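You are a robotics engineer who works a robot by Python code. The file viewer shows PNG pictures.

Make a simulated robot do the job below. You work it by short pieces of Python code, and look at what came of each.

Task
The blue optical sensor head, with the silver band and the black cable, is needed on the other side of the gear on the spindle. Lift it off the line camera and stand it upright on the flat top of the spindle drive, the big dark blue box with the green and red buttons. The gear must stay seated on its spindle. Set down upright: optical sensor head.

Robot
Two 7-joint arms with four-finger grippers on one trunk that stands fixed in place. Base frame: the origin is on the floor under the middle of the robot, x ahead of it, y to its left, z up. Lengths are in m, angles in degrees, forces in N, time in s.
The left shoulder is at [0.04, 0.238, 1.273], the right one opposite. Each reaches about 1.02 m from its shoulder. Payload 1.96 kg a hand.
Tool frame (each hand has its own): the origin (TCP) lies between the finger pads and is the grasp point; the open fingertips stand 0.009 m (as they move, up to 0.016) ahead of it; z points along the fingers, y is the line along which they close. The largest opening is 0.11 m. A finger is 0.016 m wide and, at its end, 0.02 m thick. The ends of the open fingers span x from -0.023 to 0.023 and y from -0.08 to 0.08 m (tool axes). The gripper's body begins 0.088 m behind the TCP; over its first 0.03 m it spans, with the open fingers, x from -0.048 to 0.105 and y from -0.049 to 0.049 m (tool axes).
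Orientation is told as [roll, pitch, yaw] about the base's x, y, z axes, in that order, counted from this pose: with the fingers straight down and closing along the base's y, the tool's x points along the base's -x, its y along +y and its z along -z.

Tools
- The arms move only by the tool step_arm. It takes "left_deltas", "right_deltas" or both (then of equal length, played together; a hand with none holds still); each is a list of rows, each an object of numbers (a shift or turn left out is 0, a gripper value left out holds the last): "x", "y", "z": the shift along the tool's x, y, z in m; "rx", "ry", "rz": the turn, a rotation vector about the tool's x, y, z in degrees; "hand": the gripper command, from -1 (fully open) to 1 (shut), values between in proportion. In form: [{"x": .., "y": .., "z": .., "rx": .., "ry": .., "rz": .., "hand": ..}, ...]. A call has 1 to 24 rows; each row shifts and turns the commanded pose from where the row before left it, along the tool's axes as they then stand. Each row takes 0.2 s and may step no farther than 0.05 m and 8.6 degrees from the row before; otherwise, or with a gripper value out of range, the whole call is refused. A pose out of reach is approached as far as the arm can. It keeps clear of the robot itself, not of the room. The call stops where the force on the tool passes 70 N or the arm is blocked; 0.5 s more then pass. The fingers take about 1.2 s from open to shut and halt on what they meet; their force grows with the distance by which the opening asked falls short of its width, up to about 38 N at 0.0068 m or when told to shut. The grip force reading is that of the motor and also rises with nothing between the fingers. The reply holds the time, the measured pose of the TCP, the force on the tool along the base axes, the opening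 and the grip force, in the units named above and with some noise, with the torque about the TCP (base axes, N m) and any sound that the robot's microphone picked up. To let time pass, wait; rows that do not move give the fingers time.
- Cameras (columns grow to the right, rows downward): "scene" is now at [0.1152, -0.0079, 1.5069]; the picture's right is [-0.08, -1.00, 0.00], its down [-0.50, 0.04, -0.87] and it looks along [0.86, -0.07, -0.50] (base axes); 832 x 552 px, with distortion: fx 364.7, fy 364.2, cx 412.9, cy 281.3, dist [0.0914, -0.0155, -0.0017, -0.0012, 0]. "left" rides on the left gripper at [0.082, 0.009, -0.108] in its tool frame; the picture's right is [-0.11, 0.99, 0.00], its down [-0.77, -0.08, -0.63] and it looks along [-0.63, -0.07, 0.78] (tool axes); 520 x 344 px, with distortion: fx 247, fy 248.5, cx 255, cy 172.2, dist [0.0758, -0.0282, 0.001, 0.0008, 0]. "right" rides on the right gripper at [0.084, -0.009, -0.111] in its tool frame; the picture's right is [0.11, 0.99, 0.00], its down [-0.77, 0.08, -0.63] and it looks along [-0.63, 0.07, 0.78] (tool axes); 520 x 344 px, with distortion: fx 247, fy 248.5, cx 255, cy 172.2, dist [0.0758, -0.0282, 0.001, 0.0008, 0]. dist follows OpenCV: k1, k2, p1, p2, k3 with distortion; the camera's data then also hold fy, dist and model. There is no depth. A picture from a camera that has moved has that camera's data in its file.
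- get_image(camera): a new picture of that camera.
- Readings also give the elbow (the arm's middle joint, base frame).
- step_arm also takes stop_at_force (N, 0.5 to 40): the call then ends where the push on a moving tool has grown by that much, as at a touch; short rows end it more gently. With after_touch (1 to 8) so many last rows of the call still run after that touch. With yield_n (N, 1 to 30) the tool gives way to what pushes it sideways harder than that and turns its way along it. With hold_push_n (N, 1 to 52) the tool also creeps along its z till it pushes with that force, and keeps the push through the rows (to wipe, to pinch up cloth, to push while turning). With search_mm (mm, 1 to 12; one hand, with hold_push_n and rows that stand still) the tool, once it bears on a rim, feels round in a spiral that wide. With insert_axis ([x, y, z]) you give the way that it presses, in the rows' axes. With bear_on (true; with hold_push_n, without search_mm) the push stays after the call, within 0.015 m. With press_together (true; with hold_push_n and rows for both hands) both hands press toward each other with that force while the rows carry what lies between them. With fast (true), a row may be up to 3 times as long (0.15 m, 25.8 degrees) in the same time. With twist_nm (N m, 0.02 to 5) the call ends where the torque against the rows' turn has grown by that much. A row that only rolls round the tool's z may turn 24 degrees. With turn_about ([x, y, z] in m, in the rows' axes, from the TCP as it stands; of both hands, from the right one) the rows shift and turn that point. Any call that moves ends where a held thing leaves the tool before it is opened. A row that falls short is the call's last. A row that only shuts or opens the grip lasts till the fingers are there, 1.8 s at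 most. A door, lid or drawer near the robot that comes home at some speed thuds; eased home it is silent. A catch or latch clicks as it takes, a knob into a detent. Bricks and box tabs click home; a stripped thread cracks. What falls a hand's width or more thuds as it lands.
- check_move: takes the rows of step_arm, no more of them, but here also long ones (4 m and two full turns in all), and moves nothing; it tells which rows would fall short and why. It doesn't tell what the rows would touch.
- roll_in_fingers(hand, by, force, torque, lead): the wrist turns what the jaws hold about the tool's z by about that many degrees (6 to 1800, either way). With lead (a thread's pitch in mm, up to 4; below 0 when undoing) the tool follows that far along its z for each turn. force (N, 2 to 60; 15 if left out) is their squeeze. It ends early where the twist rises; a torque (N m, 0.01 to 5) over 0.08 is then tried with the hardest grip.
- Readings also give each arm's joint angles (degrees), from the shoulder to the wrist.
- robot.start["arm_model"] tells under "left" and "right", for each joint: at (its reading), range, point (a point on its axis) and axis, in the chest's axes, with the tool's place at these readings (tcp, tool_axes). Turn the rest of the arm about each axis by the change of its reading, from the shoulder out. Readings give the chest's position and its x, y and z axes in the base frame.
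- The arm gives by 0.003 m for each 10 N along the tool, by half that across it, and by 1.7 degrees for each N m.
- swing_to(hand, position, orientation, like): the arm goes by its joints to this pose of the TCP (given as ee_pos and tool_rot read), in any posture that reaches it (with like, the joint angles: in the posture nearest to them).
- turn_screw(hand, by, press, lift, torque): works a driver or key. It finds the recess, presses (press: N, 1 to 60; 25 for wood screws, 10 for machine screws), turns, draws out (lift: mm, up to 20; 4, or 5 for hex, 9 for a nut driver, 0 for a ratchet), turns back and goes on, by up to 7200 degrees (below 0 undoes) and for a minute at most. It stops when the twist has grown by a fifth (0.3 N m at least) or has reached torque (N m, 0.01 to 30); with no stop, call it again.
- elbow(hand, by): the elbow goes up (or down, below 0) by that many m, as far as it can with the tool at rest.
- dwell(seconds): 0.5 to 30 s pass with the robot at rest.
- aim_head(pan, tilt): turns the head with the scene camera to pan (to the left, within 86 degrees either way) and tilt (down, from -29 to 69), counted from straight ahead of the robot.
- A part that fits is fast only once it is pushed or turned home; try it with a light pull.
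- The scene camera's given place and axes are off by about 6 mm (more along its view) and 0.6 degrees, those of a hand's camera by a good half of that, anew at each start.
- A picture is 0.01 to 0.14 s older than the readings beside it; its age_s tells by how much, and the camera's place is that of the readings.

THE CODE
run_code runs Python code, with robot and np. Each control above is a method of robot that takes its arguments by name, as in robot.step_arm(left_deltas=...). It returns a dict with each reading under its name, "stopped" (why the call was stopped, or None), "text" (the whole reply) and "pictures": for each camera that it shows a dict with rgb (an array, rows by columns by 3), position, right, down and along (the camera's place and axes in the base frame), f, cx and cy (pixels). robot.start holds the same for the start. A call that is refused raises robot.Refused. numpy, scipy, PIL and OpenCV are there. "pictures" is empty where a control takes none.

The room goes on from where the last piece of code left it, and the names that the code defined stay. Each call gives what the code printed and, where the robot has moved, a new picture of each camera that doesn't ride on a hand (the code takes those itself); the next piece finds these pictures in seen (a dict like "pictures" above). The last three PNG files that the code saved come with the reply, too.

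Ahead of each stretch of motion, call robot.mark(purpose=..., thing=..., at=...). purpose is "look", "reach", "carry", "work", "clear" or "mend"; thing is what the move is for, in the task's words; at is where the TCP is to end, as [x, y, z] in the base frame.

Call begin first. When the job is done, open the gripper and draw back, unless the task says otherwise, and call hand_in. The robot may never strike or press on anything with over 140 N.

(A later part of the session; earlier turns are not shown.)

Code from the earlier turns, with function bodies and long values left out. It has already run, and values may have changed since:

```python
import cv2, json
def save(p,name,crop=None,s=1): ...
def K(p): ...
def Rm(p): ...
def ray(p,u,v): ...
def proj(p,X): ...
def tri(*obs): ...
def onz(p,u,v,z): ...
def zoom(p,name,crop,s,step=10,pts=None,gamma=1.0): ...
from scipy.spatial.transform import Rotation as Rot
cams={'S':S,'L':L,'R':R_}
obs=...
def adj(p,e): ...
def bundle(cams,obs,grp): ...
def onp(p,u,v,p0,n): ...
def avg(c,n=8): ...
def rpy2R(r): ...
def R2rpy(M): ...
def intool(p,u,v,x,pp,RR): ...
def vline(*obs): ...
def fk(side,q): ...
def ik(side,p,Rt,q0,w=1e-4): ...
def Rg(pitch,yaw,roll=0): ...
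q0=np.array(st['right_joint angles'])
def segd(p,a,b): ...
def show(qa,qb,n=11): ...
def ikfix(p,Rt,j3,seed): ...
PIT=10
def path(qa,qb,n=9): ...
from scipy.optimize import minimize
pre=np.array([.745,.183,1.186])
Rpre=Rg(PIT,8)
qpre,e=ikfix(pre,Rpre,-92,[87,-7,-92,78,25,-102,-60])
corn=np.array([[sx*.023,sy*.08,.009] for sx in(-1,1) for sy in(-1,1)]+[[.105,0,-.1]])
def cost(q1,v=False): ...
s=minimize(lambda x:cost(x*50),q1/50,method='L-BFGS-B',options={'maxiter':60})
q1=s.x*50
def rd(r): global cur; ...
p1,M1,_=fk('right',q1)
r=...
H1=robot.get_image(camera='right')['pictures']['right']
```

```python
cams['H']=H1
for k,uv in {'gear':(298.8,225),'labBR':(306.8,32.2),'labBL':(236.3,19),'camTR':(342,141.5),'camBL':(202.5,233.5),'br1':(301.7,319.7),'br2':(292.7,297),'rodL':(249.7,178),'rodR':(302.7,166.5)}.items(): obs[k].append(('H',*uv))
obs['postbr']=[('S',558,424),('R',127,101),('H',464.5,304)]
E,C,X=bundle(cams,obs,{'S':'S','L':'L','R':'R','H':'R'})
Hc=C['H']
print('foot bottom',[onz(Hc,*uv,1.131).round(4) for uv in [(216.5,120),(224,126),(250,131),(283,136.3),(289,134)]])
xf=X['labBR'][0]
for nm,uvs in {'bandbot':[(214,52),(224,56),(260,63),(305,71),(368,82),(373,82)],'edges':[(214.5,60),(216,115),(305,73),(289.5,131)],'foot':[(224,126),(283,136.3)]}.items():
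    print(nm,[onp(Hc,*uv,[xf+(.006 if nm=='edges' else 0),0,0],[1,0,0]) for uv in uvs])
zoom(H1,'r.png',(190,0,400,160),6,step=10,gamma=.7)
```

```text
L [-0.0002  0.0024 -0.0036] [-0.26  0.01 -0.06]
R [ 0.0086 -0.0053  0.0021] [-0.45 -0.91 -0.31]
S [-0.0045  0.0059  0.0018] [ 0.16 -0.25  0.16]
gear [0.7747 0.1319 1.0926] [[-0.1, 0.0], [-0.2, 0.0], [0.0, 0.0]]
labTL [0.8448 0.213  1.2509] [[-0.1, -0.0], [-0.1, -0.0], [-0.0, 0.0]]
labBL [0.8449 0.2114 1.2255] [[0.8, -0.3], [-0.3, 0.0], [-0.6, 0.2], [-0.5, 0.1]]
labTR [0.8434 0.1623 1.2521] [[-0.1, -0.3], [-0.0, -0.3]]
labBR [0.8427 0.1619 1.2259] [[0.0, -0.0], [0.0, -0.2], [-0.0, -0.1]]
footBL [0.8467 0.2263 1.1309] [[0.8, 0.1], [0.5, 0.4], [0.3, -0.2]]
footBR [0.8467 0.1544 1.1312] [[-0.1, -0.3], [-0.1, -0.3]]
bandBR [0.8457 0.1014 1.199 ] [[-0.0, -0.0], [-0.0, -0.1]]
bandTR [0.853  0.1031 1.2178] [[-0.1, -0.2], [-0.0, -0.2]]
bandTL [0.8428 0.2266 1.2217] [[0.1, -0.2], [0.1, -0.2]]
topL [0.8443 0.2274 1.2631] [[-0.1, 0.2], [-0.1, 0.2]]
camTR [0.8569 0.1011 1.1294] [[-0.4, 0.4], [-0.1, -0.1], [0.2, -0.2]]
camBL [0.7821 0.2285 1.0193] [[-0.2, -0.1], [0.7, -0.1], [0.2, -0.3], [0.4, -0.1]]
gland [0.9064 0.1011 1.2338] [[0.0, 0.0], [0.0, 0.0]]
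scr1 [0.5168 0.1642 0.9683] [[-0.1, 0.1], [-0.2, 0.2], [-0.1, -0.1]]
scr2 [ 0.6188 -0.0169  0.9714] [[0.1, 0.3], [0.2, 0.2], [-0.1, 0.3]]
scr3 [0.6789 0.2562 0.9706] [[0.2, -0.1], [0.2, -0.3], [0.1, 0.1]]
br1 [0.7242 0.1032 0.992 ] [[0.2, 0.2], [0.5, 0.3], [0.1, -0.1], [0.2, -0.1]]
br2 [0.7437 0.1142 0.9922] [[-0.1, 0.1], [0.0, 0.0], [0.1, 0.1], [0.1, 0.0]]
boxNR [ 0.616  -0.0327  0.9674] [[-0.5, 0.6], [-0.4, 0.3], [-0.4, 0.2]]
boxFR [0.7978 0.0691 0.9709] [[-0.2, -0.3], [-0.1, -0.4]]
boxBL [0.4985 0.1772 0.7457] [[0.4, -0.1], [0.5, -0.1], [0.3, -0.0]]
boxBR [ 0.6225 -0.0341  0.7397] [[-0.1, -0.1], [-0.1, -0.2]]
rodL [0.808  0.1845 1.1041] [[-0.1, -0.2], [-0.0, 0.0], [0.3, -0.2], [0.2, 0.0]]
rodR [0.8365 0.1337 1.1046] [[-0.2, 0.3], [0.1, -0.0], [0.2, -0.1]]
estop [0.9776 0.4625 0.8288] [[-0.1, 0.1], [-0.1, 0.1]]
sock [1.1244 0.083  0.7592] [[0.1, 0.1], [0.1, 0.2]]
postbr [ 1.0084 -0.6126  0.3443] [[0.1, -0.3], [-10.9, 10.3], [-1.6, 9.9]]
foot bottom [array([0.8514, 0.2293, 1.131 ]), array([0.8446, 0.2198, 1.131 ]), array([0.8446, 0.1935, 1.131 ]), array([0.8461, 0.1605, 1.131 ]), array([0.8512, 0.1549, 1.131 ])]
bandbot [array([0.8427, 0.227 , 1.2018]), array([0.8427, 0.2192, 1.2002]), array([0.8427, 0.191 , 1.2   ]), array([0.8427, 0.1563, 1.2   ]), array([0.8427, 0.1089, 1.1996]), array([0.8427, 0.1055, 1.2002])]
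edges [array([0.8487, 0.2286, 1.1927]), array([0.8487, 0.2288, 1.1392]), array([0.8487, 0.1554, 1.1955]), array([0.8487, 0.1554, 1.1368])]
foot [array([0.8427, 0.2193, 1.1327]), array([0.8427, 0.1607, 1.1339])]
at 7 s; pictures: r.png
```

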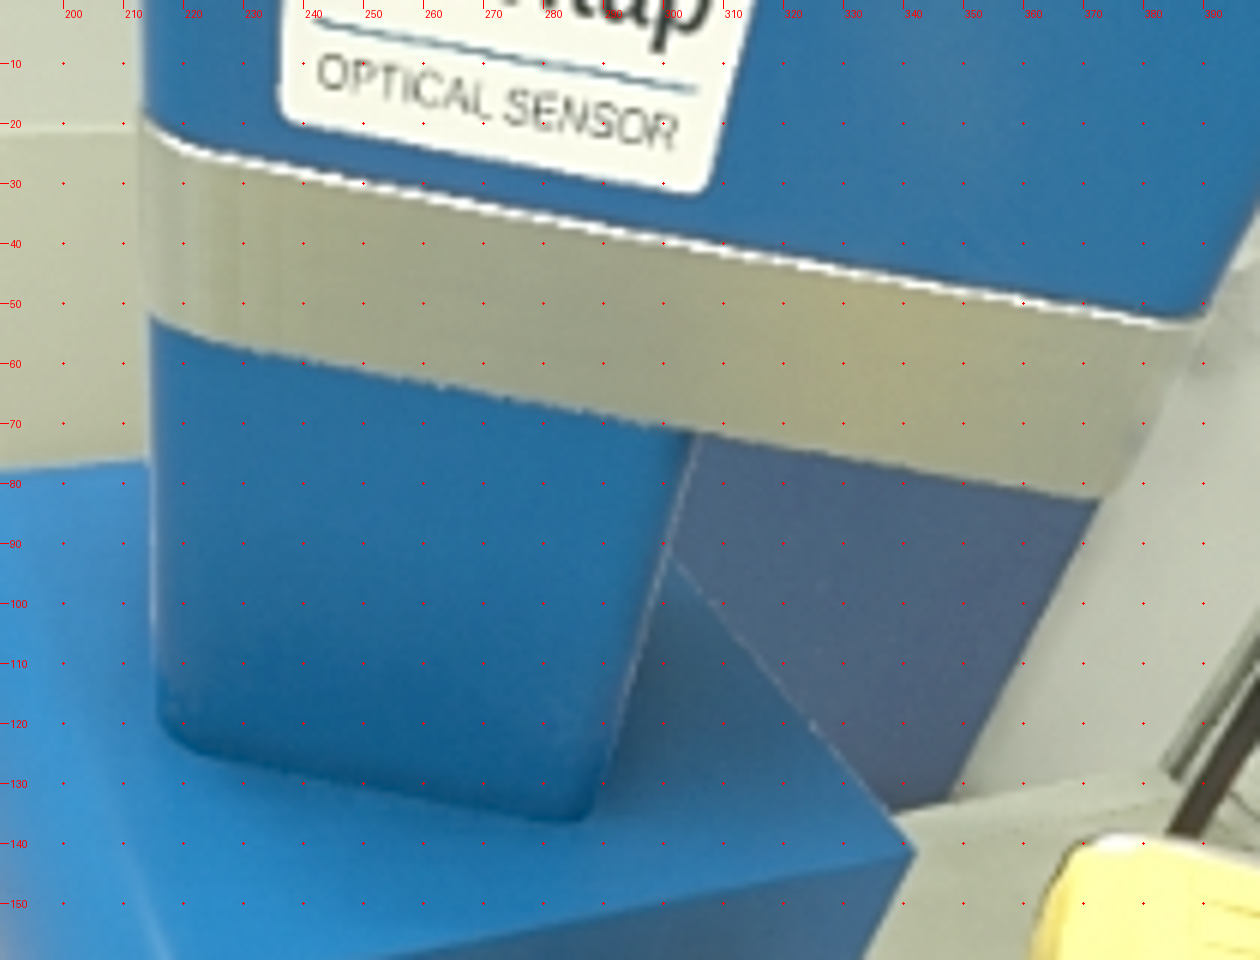

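```python
del obs['postbr']
E,C,X=bundle(cams,obs,{'S':'S','L':'L','R':'R','H':'R'})
Hc=C['H'];Sc=C['S']
zb=X['footBL'][2]
print('foot bottom',[onz(Hc,*uv,zb).round(4) for uv in [(216.5,120),(224,126),(250,131),(283,136.3),(289,134)]])
xf=X['labBR'][0]
for nm,uvs in {'bandbot':[(214,52),(224,56),(260,63),(305,71),(368,82),(373,82)],'edges':[(214.5,60),(216,115),(305,73),(289.5,131)],'foot':[(224,126),(283,136.3)]}.items():
    print(nm,[onp(Hc,*uv,[xf+(.006 if nm=='edges' else 0),0,0],[1,0,0]) for uv in uvs])
print('bandtop',[onz(Hc,*uv,1.22).round(4) for uv in [(230,25.7),(300,39.3),(380,52.8)]])
pc=np.array(cur['right_ee_pos']);Rcur=rpy2R(cur['right_tool_rot'])
for uv in [(136,118),(369,142),(89,119),(409,147),(152,303),(358,314)]:
    print(uv,intool(Hc,*uv,.023,pc,Rcur))
```

```text
L [ 0.0019  0.002  -0.005 ] [-0.08  0.18 -0.1 ]
R [ 0.0017 -0.0011  0.0026] [ 0.1  -0.02 -0.15]
S [-0.0054  0.0037  0.0014] [-0.24 -0.35  0.32]
gear [0.7732 0.1348 1.0902] [[-0.3, 0.1], [0.0, -0.1], [0.1, -0.1]]
labTL [0.8471 0.2157 1.2478] [[-0.0, -0.0], [-0.0, -0.1], [-0.0, 0.1]]
labBL [0.8465 0.2153 1.2222] [[0.3, -0.2], [0.2, -0.0], [-0.0, 0.1], [-0.1, 0.1]]
labTR [0.8473 0.1653 1.2481] [[-0.1, -0.3], [-0.0, -0.3]]
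labBR [0.8458 0.1648 1.2222] [[-0.0, -0.1], [-0.0, -0.1], [-0.0, -0.0]]
footBL [0.8467 0.2295 1.128 ] [[0.6, 0.1], [0.4, 0.4], [0.3, -0.2]]
footBR [0.8455 0.1568 1.1286] [[-0.1, -0.3], [-0.1, -0.3]]
bandBR [0.8477 0.1039 1.1951] [[0.0, 0.0], [0.0, 0.0]]
bandTR [0.8556 0.1057 1.2137] [[-0.0, -0.1], [-0.0, -0.1]]
bandTL [0.8445 0.2296 1.2186] [[0.0, -0.2], [0.1, -0.1]]
topL [0.8465 0.2303 1.26  ] [[-0.1, 0.3], [-0.1, 0.2]]
camTR [0.8555 0.1031 1.1273] [[-0.2, 0.2], [-0.2, 0.2], [0.1, -0.0]]
camBL [0.7823 0.2315 1.0159] [[0.1, -0.2], [0.0, -0.1], [0.1, -0.1], [-0.0, -0.0]]
gland [0.9079 0.1033 1.2297] [[0.0, 0.2], [0.0, 0.2]]
scr1 [0.5143 0.1672 0.9679] [[-0.1, 0.1], [-0.1, 0.1], [-0.1, -0.0]]
scr2 [ 0.617  -0.0142  0.9692] [[0.2, 0.2], [0.3, 0.1], [-0.1, 0.2]]
scr3 [0.6761 0.2595 0.9698] [[-0.0, -0.1], [0.0, -0.3], [-0.0, 0.1]]
br1 [0.7232 0.1061 0.9893] [[0.3, 0.1], [0.2, 0.4], [0.1, -0.1], [0.0, 0.0]]
br2 [0.7428 0.117  0.9894] [[0.1, -0.0], [-0.3, 0.1], [-0.0, 0.2], [-0.2, 0.1]]
boxNR [ 0.6143 -0.03    0.9652] [[-0.4, 0.4], [-0.3, 0.2], [-0.3, 0.2]]
boxFR [0.7924 0.0718 0.9707] [[-0.2, -0.3], [-0.1, -0.5]]
boxBL [0.4939 0.181  0.7464] [[0.3, -0.1], [0.1, 0.3], [0.4, -0.4]]
boxBR [ 0.6153 -0.0301  0.7426] [[-0.2, -0.1], [-0.2, -0.3]]
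rodL [0.8069 0.1874 1.1016] [[-0.2, -0.1], [-0.0, -0.0], [0.1, -0.3], [0.1, -0.1]]
rodR [0.8353 0.1361 1.1023] [[-0.1, 0.2], [-0.0, 0.1], [0.1, -0.0]]
estop [0.977  0.4678 0.8243] [[-0.1, 0.1], [-0.1, 0.2]]
sock [1.09   0.0841 0.777 ] [[0.1, 0.2], [0.1, 0.2]]
foot bottom [array([0.8515, 0.2322, 1.128 ]), array([0.8445, 0.2227, 1.128 ]), array([0.8445, 0.1962, 1.128 ]), array([0.8459, 0.1629, 1.128 ]), array([0.8511, 0.1572, 1.128 ])]
bandbot [array([0.8458, 0.2317, 1.1972]), array([0.8458, 0.2237, 1.1957]), array([0.8458, 0.1947, 1.1955]), array([0.8458, 0.1589, 1.1956]), array([0.8458, 0.1098, 1.1954]), array([0.8458, 0.1062, 1.196 ])]
edges [array([0.8518, 0.2331, 1.1881]), array([0.8518, 0.2327, 1.1337]), array([0.8518, 0.1579, 1.1912]), array([0.8518, 0.1575, 1.1312])]
foot [array([0.8458, 0.223 , 1.1269]), array([0.8458, 0.1629, 1.128 ])]
bandtop [array([0.8391, 0.218 , 1.22  ]), array([0.8377, 0.1687, 1.22  ]), array([0.8372, 0.1144, 1.22  ])]
(136, 118) [ 0.023  -0.0567 -0.0005]
(369, 142) [ 0.023   0.0565 -0.0019]
(89, 119) [ 0.023  -0.0747 -0.0057]
(409, 147) [ 0.023   0.0758 -0.0034]
(152, 303) [ 0.023  -0.0235 -0.0823]
(358, 314) [ 0.023   0.0241 -0.0824]
at 7 s; pictures: none, as the robot has not moved
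```

```python
from scipy.spatial.transform import Slerp
def pose(): return np.array(cur['right_ee_pos']),rpy2R(cur['right_tool_rot'])
def rows_from(poses,start=None,hand=None):
    p,M=start or pose();out=[]
    for i,(pn,Mn) in enumerate(poses):
        d=M.T@(np.array(pn)-p);rv=np.degrees(Rot.from_matrix(M.T@Mn).as_rotvec())
        row=dict(zip(['x','y','z','rx','ry','rz'],map(float,np.r_[d,rv])))
        if hand is not None: row['hand']=float(hand[i] if np.ndim(hand) else hand)
        out.append(row);p,M=np.array(pn),Mn
    return out
def sl(A,B,t): return A@Rot.from_rotvec(Rot.from_matrix(A.T@B).as_rotvec()*t).as_matrix()
sm=lambda t:(lambda t:3*t*t-2*t**3)(np.clip(t,0,1))
G=np.array([.871,.195,1.1605]);RG=Rg(PIT,-1)
p0,M0=pose();p1=G-RG[:,2]*.045
ps=[]
for t in np.linspace(0,1,8)[1:]:
    p=p0+(p1-p0)*sm(t);p[1]=p0[1]+(p1[1]-p0[1])*sm(t*1.2);ps.append((p,sl(M0,RG,sm(t*1.2))))
r=robot.step_arm(right_deltas=rows_from(ps));rd(r)
def hpic():
    return adj(robot.get_image(camera='right')['pictures']['right'],E['R'])
H2=hpic()
model=[[.845,.223,1.128],[.845,.163,1.128],[.8518,.2328,1.15],[.8518,.1575,1.15],[.8455,.2,1.1955],[.8455,.11,1.1955],X['camTR'],X['gear']]
zoom(H2,'r.png',(0,0,520,344),3,step=20,pts=proj(H2,model))
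```

```text
None {'ee_pos': [0.8269, 0.1956, 1.168], 'tool_rot': [-1.8, 79.8, 177.2], 'contact_force': [-0.2, -0.1, 0.4], 'ft_torque': [0.02, -0.01, 0.02], 'grip_width': 0.1101, 'gripper_force': 0.2, 'joint angles': [84.7, -11.7, -92.5, 60.0, 30.5, -85.9, -63.9], 'elbow': [0.4668, -0.1164, 1.2344]} 8.9
at 9 s; pictures: scene, r.png
```

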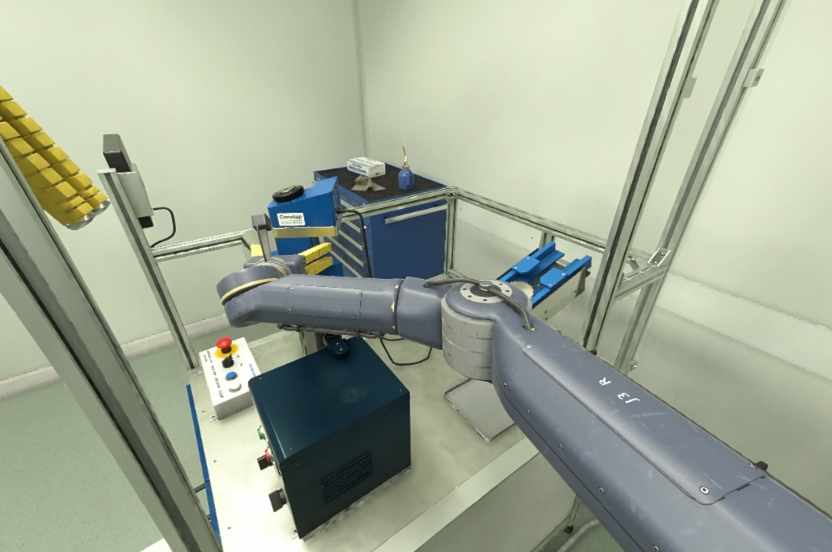

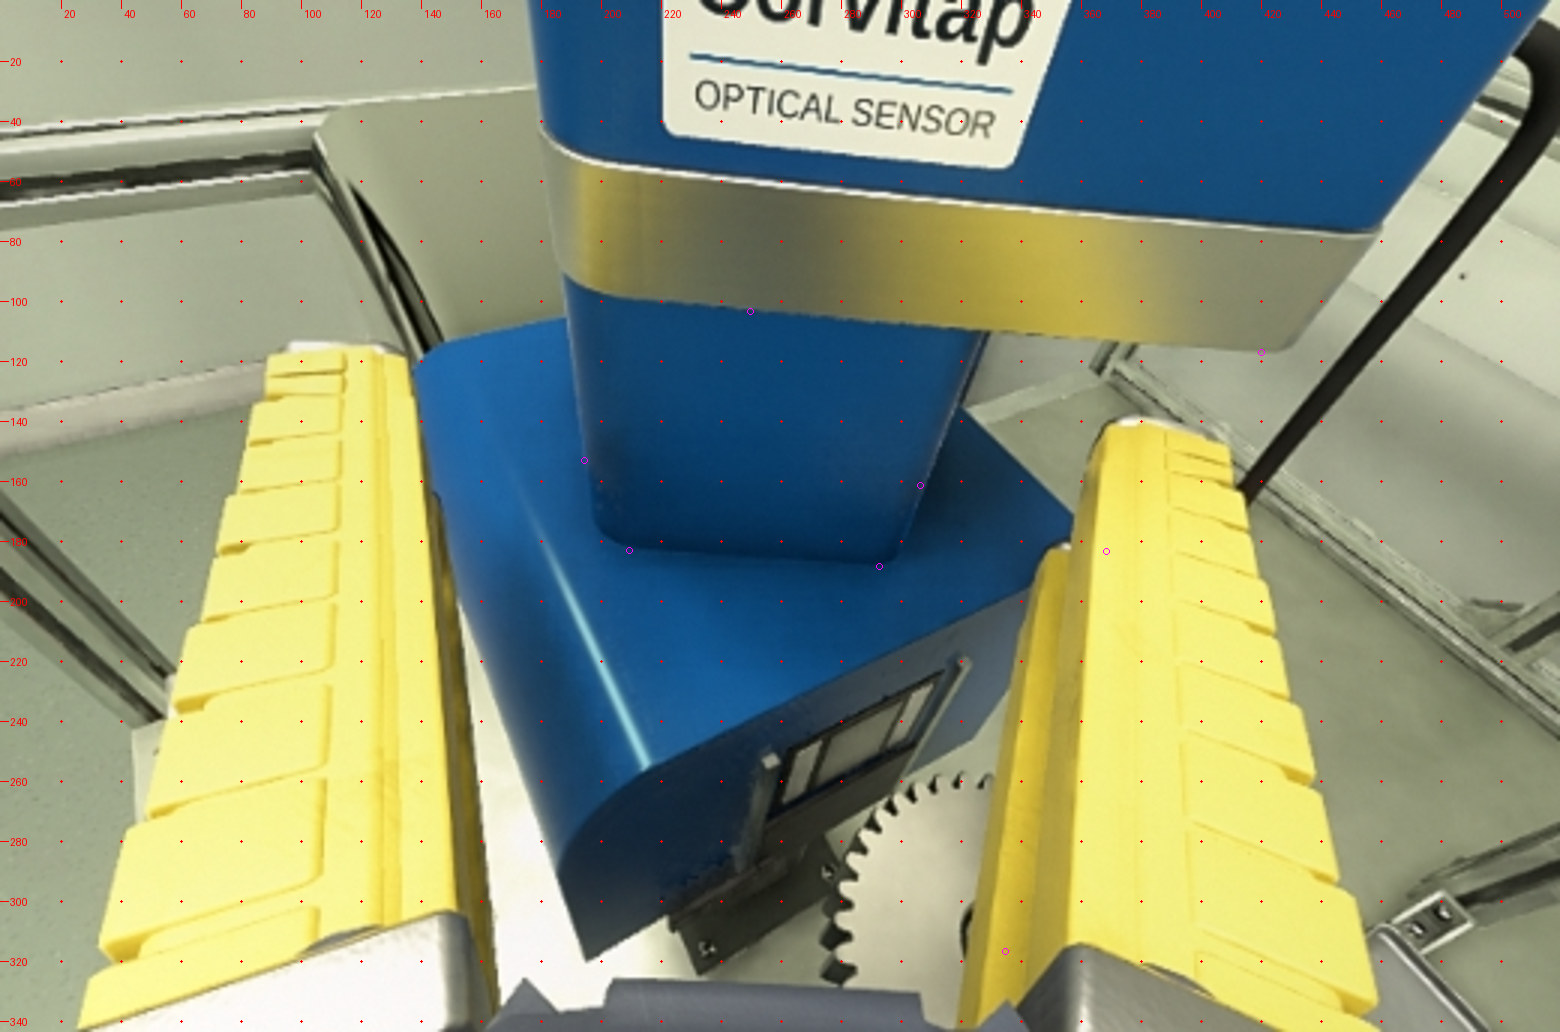

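```python
G=np.array([.871,.1947,1.161])
p0,M0=pose()
ps=[(p0+(G-p0)*t,sl(M0,RG,t)) for t in (1/3,2/3,1)]
r=robot.step_arm(right_deltas=rows_from(ps),stop_at_force=5);rd(r)
H3=hpic()
if r['stopped'] is None:
    r=robot.step_arm(right_deltas=[{'hand':h} for h in (-.85,-.7,-.55,-.3,1)]+[{},{},{}]);rd(r)
H4=hpic()
zoom(H3,'r0.png',(0,0,520,344),2,step=20,pts=proj(H3,model))
zoom(H4,'r.png',(0,0,520,344),3,step=20,pts=proj(H4,model))
```

```text
None {'ee_pos': [0.8715, 0.194, 1.1606], 'tool_rot': [1.2, 80.4, -179.7], 'contact_force': [-0.7, -0.9, 0.2], 'ft_torque': [0.01, -0.02, 0.02], 'grip_width': 0.1101, 'gripper_force': 0.1, 'joint angles': [85.2, -15.7, -95.1, 45.6, 27.3, -72.9, -68.3], 'elbow': [0.4546, -0.0847, 1.2365]} 11.1
None {'ee_pos': [0.8712, 0.194, 1.1606], 'tool_rot': [1.1, 80.4, -179.7], 'contact_force': [-1.0, -0.3, 1.7], 'mean force': [0.08, 0.37, 0.14], 'ft_torque': [0.47, -0.12, 0.01], 'grip_width': 0.0787, 'gripper_force': 35.8, 'joint angles': [85.1, -15.6, -95.1, 45.9, 27.3, -72.9, -68.2], 'elbow': [0.4569, -0.0867, 1.2343]} 14.6
at 15 s; pictures: scene, r0.png, r.png
```

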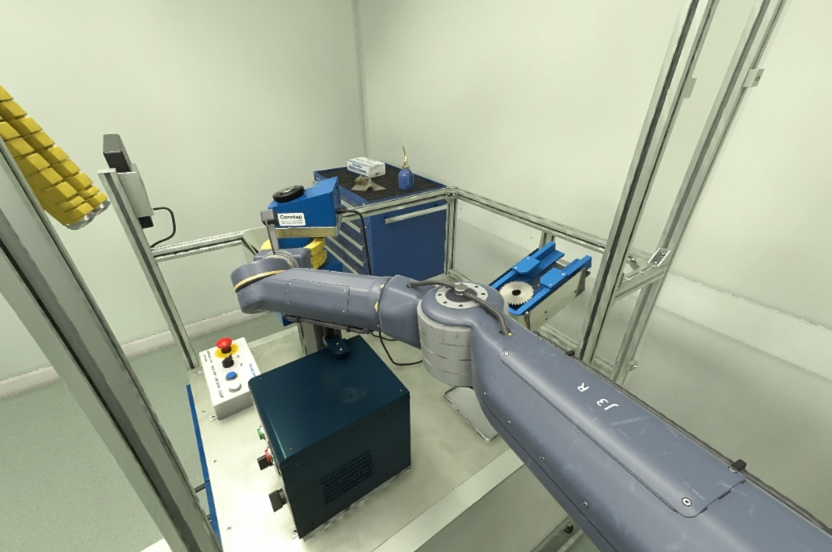

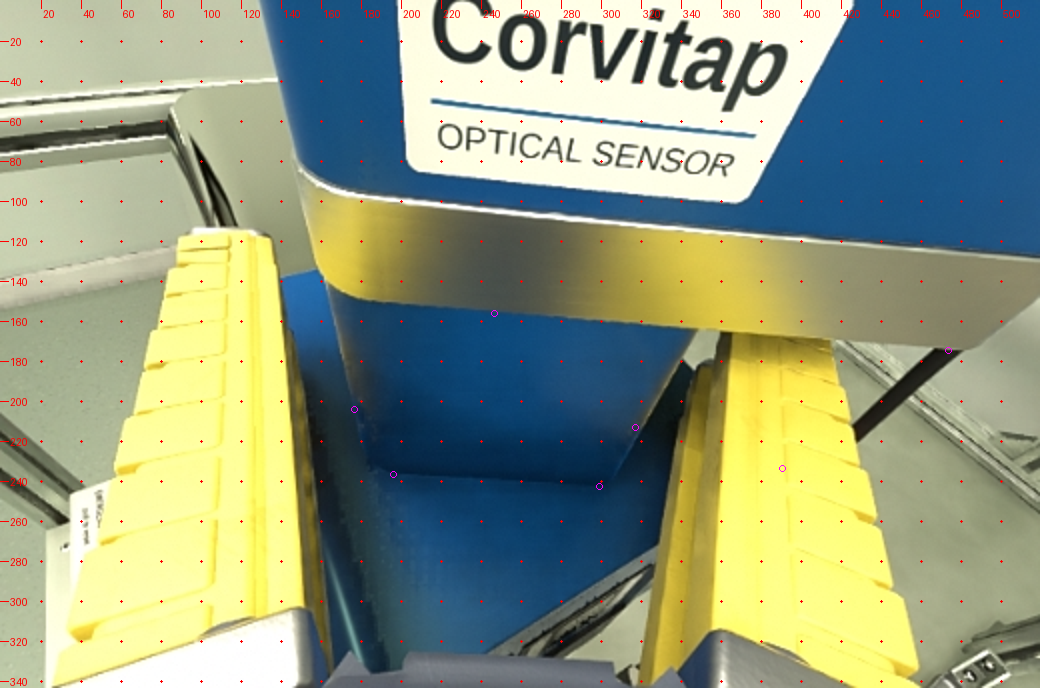

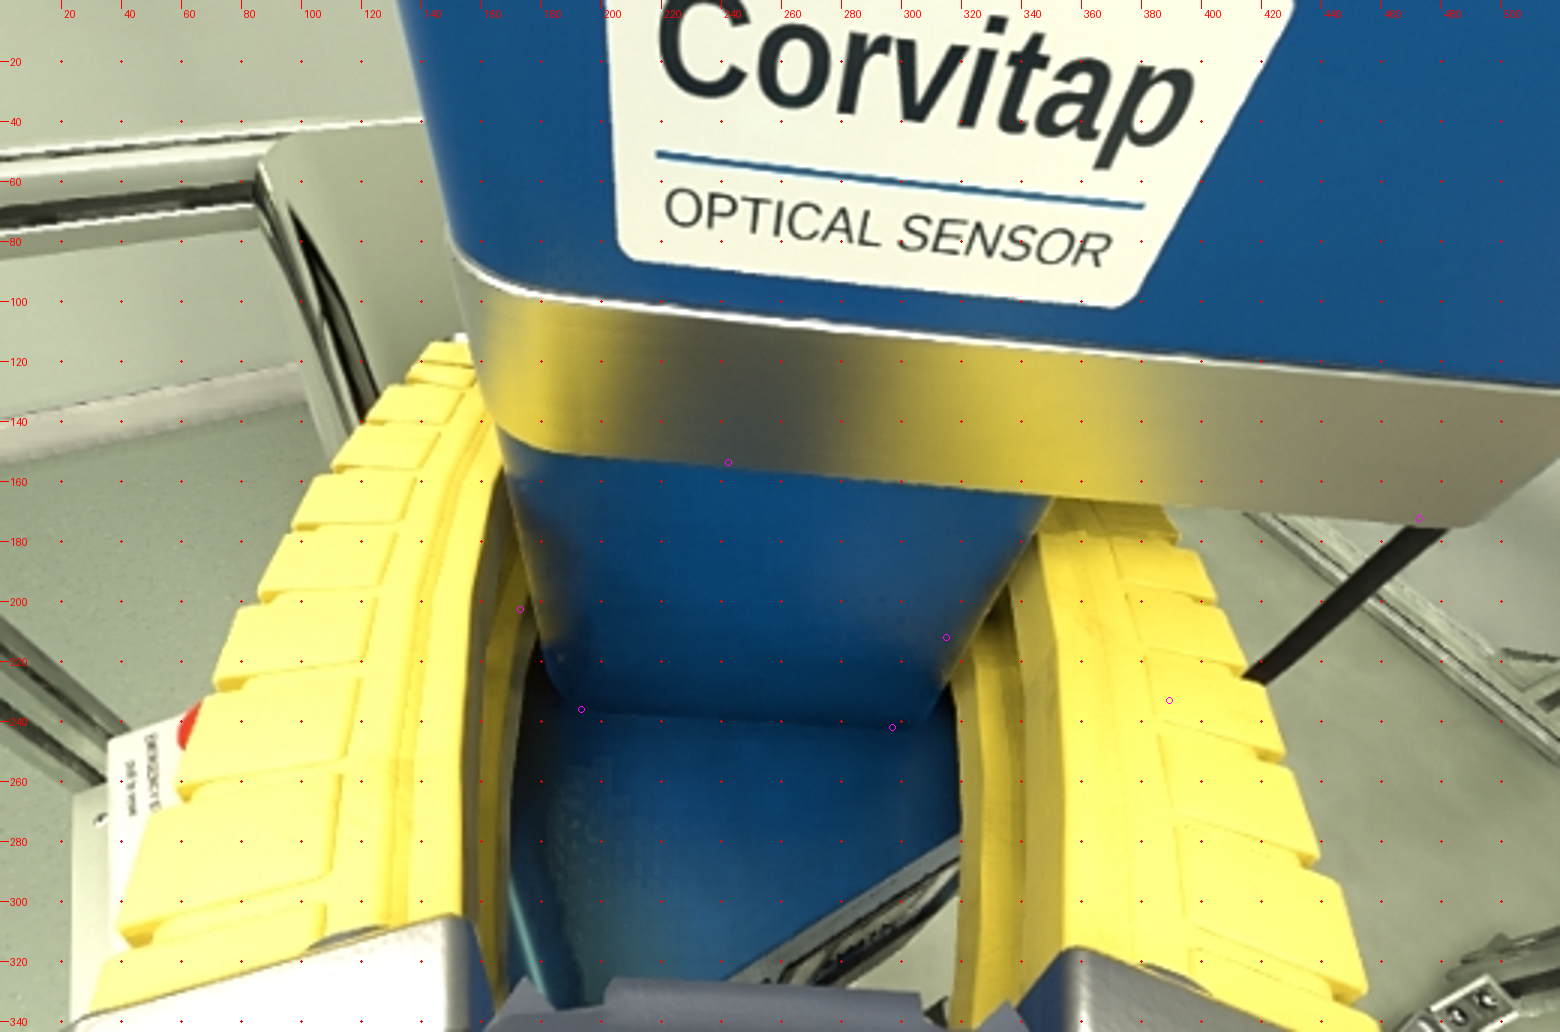

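```python
robot.mark(purpose='carry',thing='optical sensor head',at=[.60,.135,1.002])
p0,M0=pose()
ps=[(p0+np.array([-.004*t,0,.04])*sm(t),M0) for t in np.linspace(0,1,8)[1:]]
r=robot.step_arm(right_deltas=rows_from(ps));rd(r)
H5=hpic()
zoom(H5,'r.png',(0,0,520,344),3,step=20)
s5=robot.get_image(camera='scene')['pictures']['scene']
zoom(s5,'s.png',(220,140,460,380),4,step=20)
```

```text
None {'ee_pos': [0.8679, 0.1937, 1.2004], 'tool_rot': [-0.4, 80.0, 178.9], 'contact_force': [0.4, -0.3, -11.7], 'ft_torque': [0.35, 0.2, 0.01], 'grip_width': 0.0787, 'gripper_force': 35.5, 'joint angles': [88.4, -14.6, -93.4, 48.6, 31.5, -75.2, -70.2], 'elbow': [0.4601, -0.0967, 1.2561]} 16.5
at 16 s; pictures: scene, r.png, s.png
```

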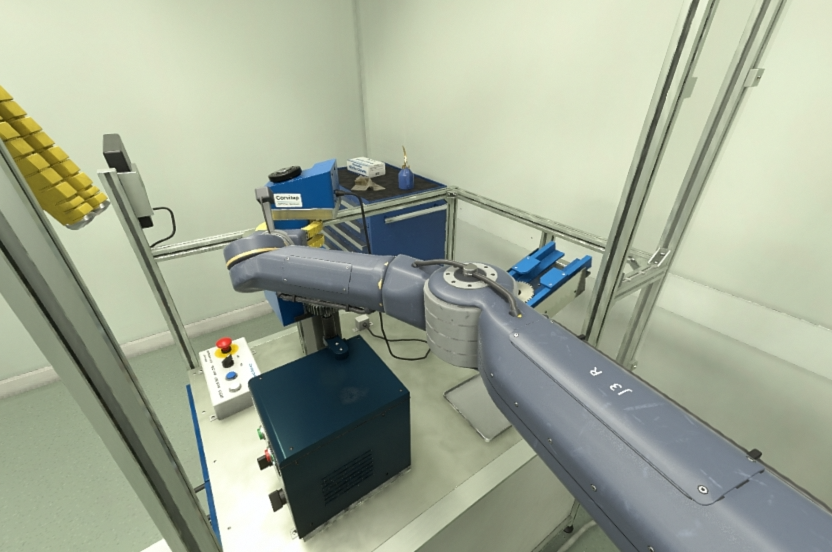

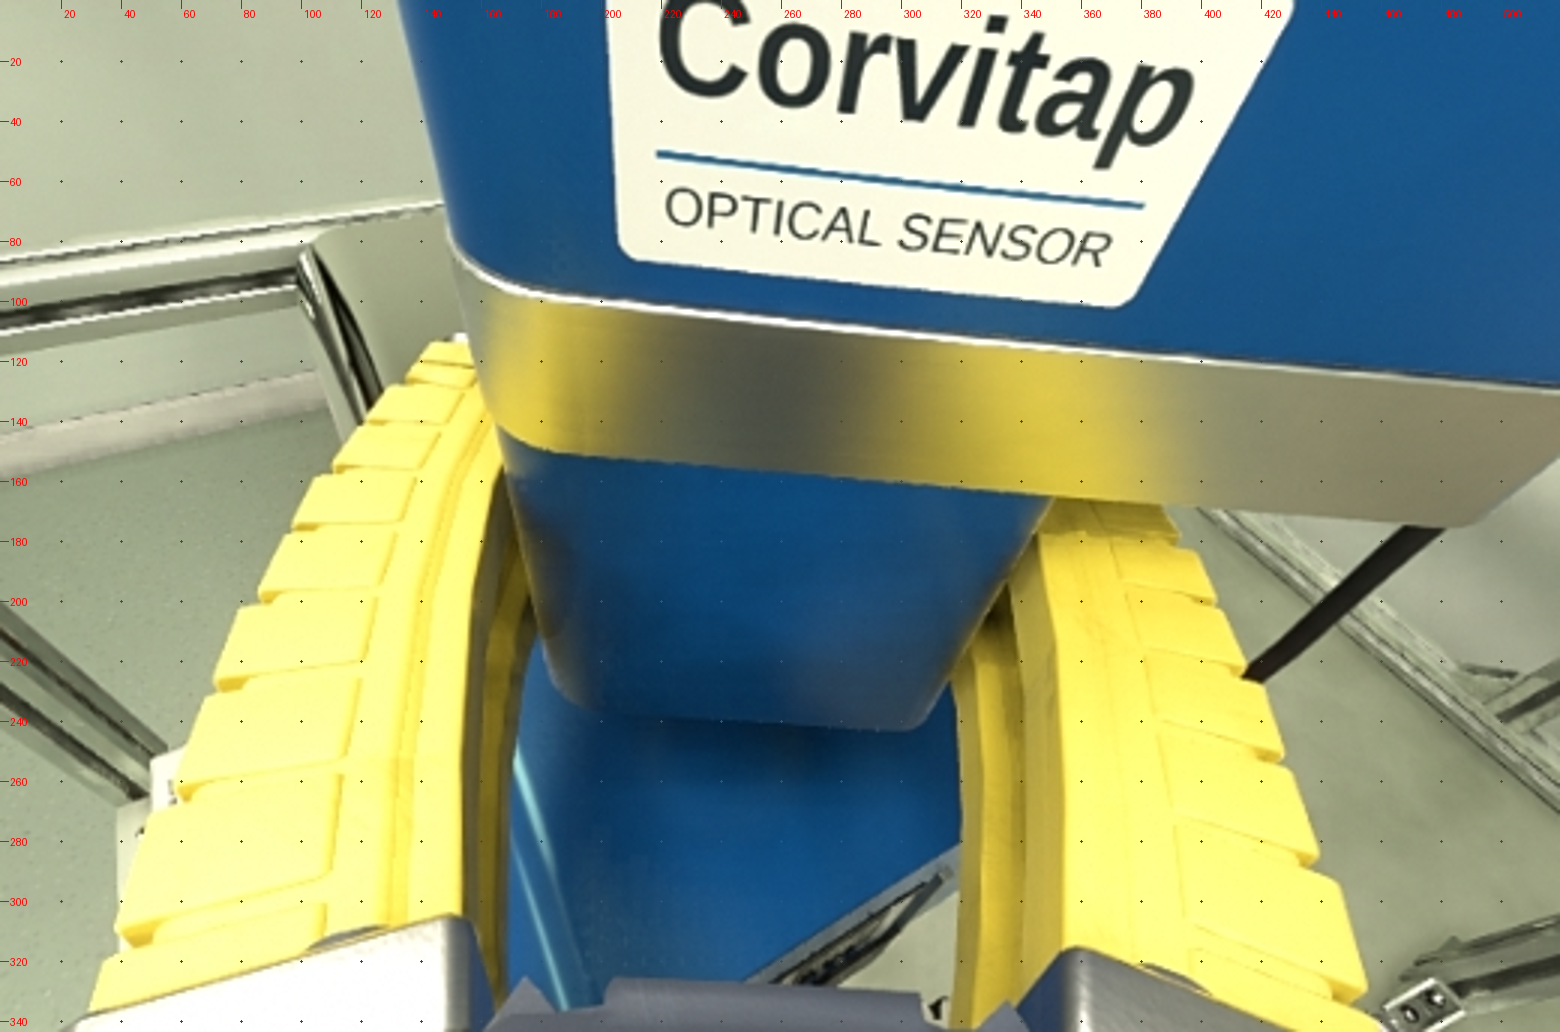

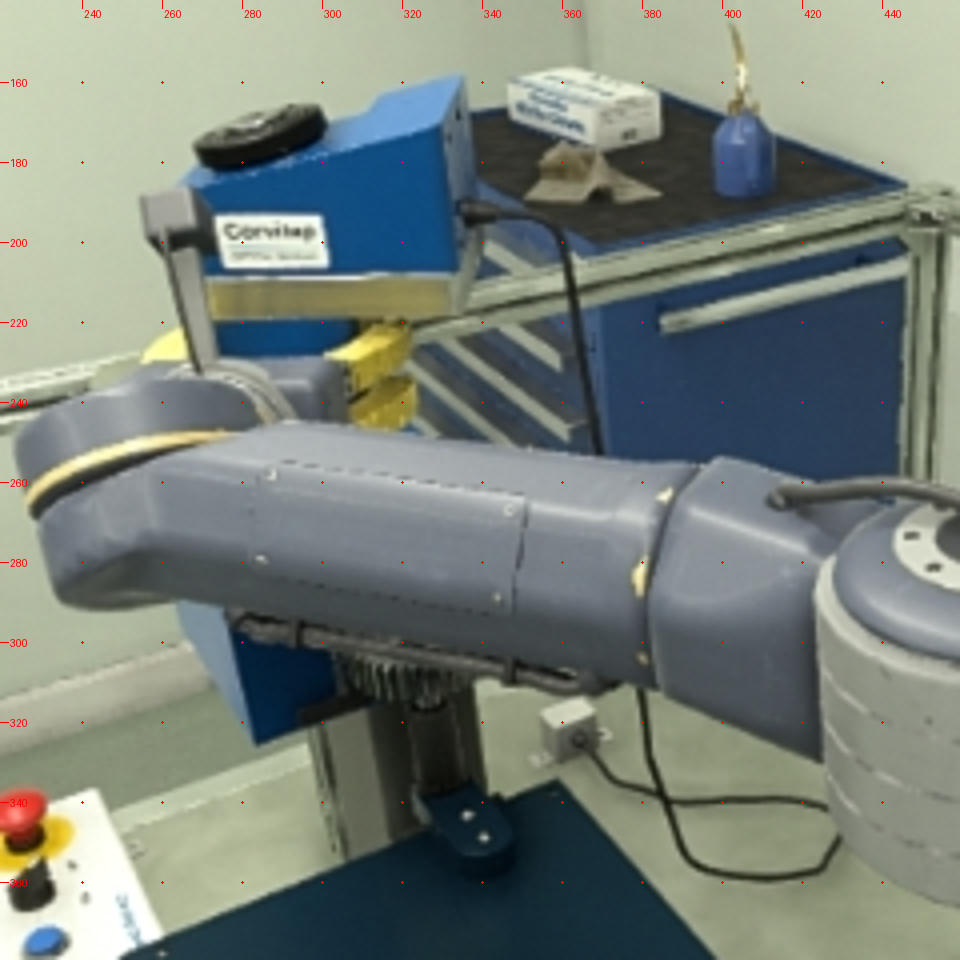

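```python
def gray(p): return cv2.cvtColor(p['rgb'],cv2.COLOR_RGB2GRAY)
mask=np.zeros((344,520),np.uint8);mask[3:105,195:435]=255
f3=cv2.goodFeaturesToTrack(gray(H3),120,.02,4,mask=mask)
P3=np.array([onp(H3,*uv,[.8458,.195,0],[1,-.018,0]) for uv in f3[:,0]])
def objpose(H):
    f,okk,_=cv2.calcOpticalFlowPyrLK(gray(H3),gray(H),f3,None,winSize=(15,15));k=okk[:,0]==1
    c0=P3.mean(0)
    rv=Rot.from_matrix(Rm(H3)).as_rotvec();tv=Rm(H3)@(c0-H3['position'])
    _,rv,tv=cv2.solvePnP(P3[k]-c0,f[k,0].astype(float),K(H),np.array(H['dist']),rv.reshape(3,1).copy(),tv.reshape(3,1).copy(),True)
    Mo=Rot.from_rotvec(rv.ravel()).as_matrix()
    return np.degrees(Rot.from_matrix(Rm(H).T@Mo).as_rotvec()).round(2),np.degrees(Rot.from_matrix(Rm(H3).T@Mo).as_rotvec()).round(2)
for H in (H3,H4,H5): print(objpose(H))
# verticality of edges in world
def edge_level(H,uvs,pt,n): return [onp(H,*uv,pt,n) for uv in uvs]
print(edge_level(H5,[(200,100),(350,115),(500,128)],[.842,.194,0],[1,-.018,0]),edge_level(H5,[(200,237),(300,243.3)],[.842,.194,0],[1,-.018,0]))
YAW=22
T=np.array([.595,.134,.969+.033]);RT=Rg(PIT,YAW)
p0,M0=pose()
B=np.array([p0,[.62,.135,1.215],[T[0],T[1],1.235],T+[0,0,.014]])
tt=np.linspace(0,1,400)[:,None];cv=(1-tt)**3*B[0]+3*tt*(1-tt)**2*B[1]+3*tt**2*(1-tt)*B[2]+tt**3*B[3]
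sL=np.r_[0,np.cumsum(np.linalg.norm(np.diff(cv,axis=0),axis=1))];print(sL[-1])
def boxpts(x,y,z): return np.array([[a,b,c] for a in np.linspace(*x,7) for b in np.linspace(*y,7) for c in np.linspace(*z,5)])
hp=np.vstack([boxpts((-.026,.058),(-.06,.06),(-.033,.035)),boxpts((-.026,.095),(-.093,-.045),(.035,.13))])
ps=[]
for t in np.linspace(0,1,25)[1:]:
    s=sm(t);p=np.array([np.interp(s*sL[-1],sL,cv[:,i]) for i in range(3)]);M=sl(M0,RT,sm(s*1.25));ps.append((p,M))
    W=p+hp@(M@Rg(PIT,0).T).T
    dr=np.maximum(0,np.linalg.norm(W[:,:2]-X['gear'][:2],axis=1)-.038);dz=np.maximum(0,W[:,2]-1.091)
    wr=p-M[:,2]*.227
    print(p.round(3),'gear',np.hypot(dr,dz).min().round(3),'post',np.linalg.norm(wr[:2]-[.365,.225]).round(3))
rows=rows_from(ps)
print(robot.check_move(right_deltas=rows)['text'])
```

```text
(array([-0.01, -0.05, -0.01]), array([-0.01, -0.05, -0.01]))
(array([ 0.02, -0.11,  0.03]), array([-0.07, -0.04, -0.11]))
(array([0.38, 0.39, 0.02]), array([-0.07,  0.01, -0.16]))
[array([0.8424, 0.2148, 1.2583]), array([0.8415, 0.1682, 1.2585]), array([0.8407, 0.121 , 1.2588])] [array([0.8425, 0.2205, 1.167 ]), array([0.8414, 0.162 , 1.1682])]
0.4305102478048484
[0.866 0.193 1.201] gear 0.081 post 0.279
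[0.86  0.192 1.201] gear 0.08 post 0.273
[0.85  0.189 1.201] gear 0.078 post 0.264
[0.837 0.186 1.202] gear 0.078 post 0.251
[0.821 0.183 1.203] gear 0.079 post 0.237
[0.803 0.178 1.205] gear 0.08 post 0.22
[0.782 0.174 1.206] gear 0.082 post 0.204
[0.759 0.168 1.207] gear 0.083 post 0.188
[0.735 0.163 1.208] gear 0.084 post 0.174
[0.71  0.157 1.209] gear 0.085 post 0.163
[0.685 0.152 1.208] gear 0.084 post 0.158
[0.659 0.146 1.203] gear 0.08 post 0.157
[0.634 0.141 1.193] gear 0.078 post 0.16
[0.616 0.137 1.175] gear 0.072 post 0.166
[0.606 0.136 1.151] gear 0.066 post 0.171
[0.601 0.135 1.127] gear 0.065 post 0.175
[0.598 0.134 1.104] gear 0.057 post 0.176
[0.596 0.134 1.083] gear 0.041 post 0.176
[0.596 0.134 1.064] gear 0.033 post 0.176
[0.595 0.134 1.048] gear 0.032 post 0.176
[0.595 0.134 1.034] gear 0.032 post 0.176
[0.595 0.134 1.024] gear 0.033 post 0.176
[0.595 0.134 1.018] gear 0.033 post 0.176
[0.595 0.134 1.016] gear 0.033 post 0.176
every row is in reach
at 16 s; pictures: scene
```

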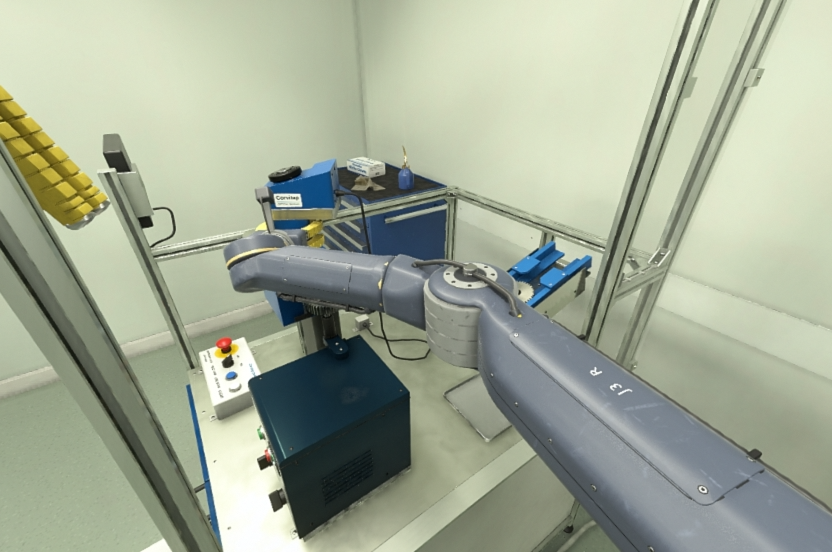

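```python
RT=Rot.from_euler('z',23,degrees=True).as_matrix()@rpy2R([1.15,80.4,-179.7])
ps2=[]
for (p,M),t in zip(ps,np.linspace(0,1,25)[1:]):
    ps2.append((p+np.array([0,0,.004])*sm(t),sl(M0,RT,sm(sm(t)*1.25))))
r=robot.step_arm(right_deltas=rows_from(ps2));rd(r)
H6=hpic();print(objpose(H6))
bx=[[.615,-.03,.969],[.7924,.0718,.969],X['scr1'],X['scr2'],X['scr3']]
zoom(H6,'r.png',(0,0,520,344),3,step=20,pts=proj(H6,bx))
s6=adj(robot.get_image(camera='scene')['pictures']['scene'],E['S'])
zoom(s6,'s.png',(200,220,480,540),3.5,step=20)
l6=adj(robot.get_image(camera='left')['pictures']['left'],E['L'])
zoom(l6,'l.png',(40,0,280,220),4.5,step=20,gamma=.8)
```

```text
None {'ee_pos': [0.5959, 0.1342, 1.0206], 'tool_rot': [3.4, 80.4, -154.8], 'contact_force': [-1.0, -0.6, -11.5], 'ft_torque': [0.2, 0.3, -0.05], 'grip_width': 0.0787, 'gripper_force': 35.2, 'joint angles': [70.8, 9.8, -104.1, 112.3, 15.6, -100.7, -52.4], 'elbow': [0.4516, -0.285, 1.1184]} 21.8
(array([ 2.34, -2.2 , 27.09]), array([ 2.21, -2.44,  4.39]))
at 22 s; pictures: scene, r.png, s.png, l.png
```

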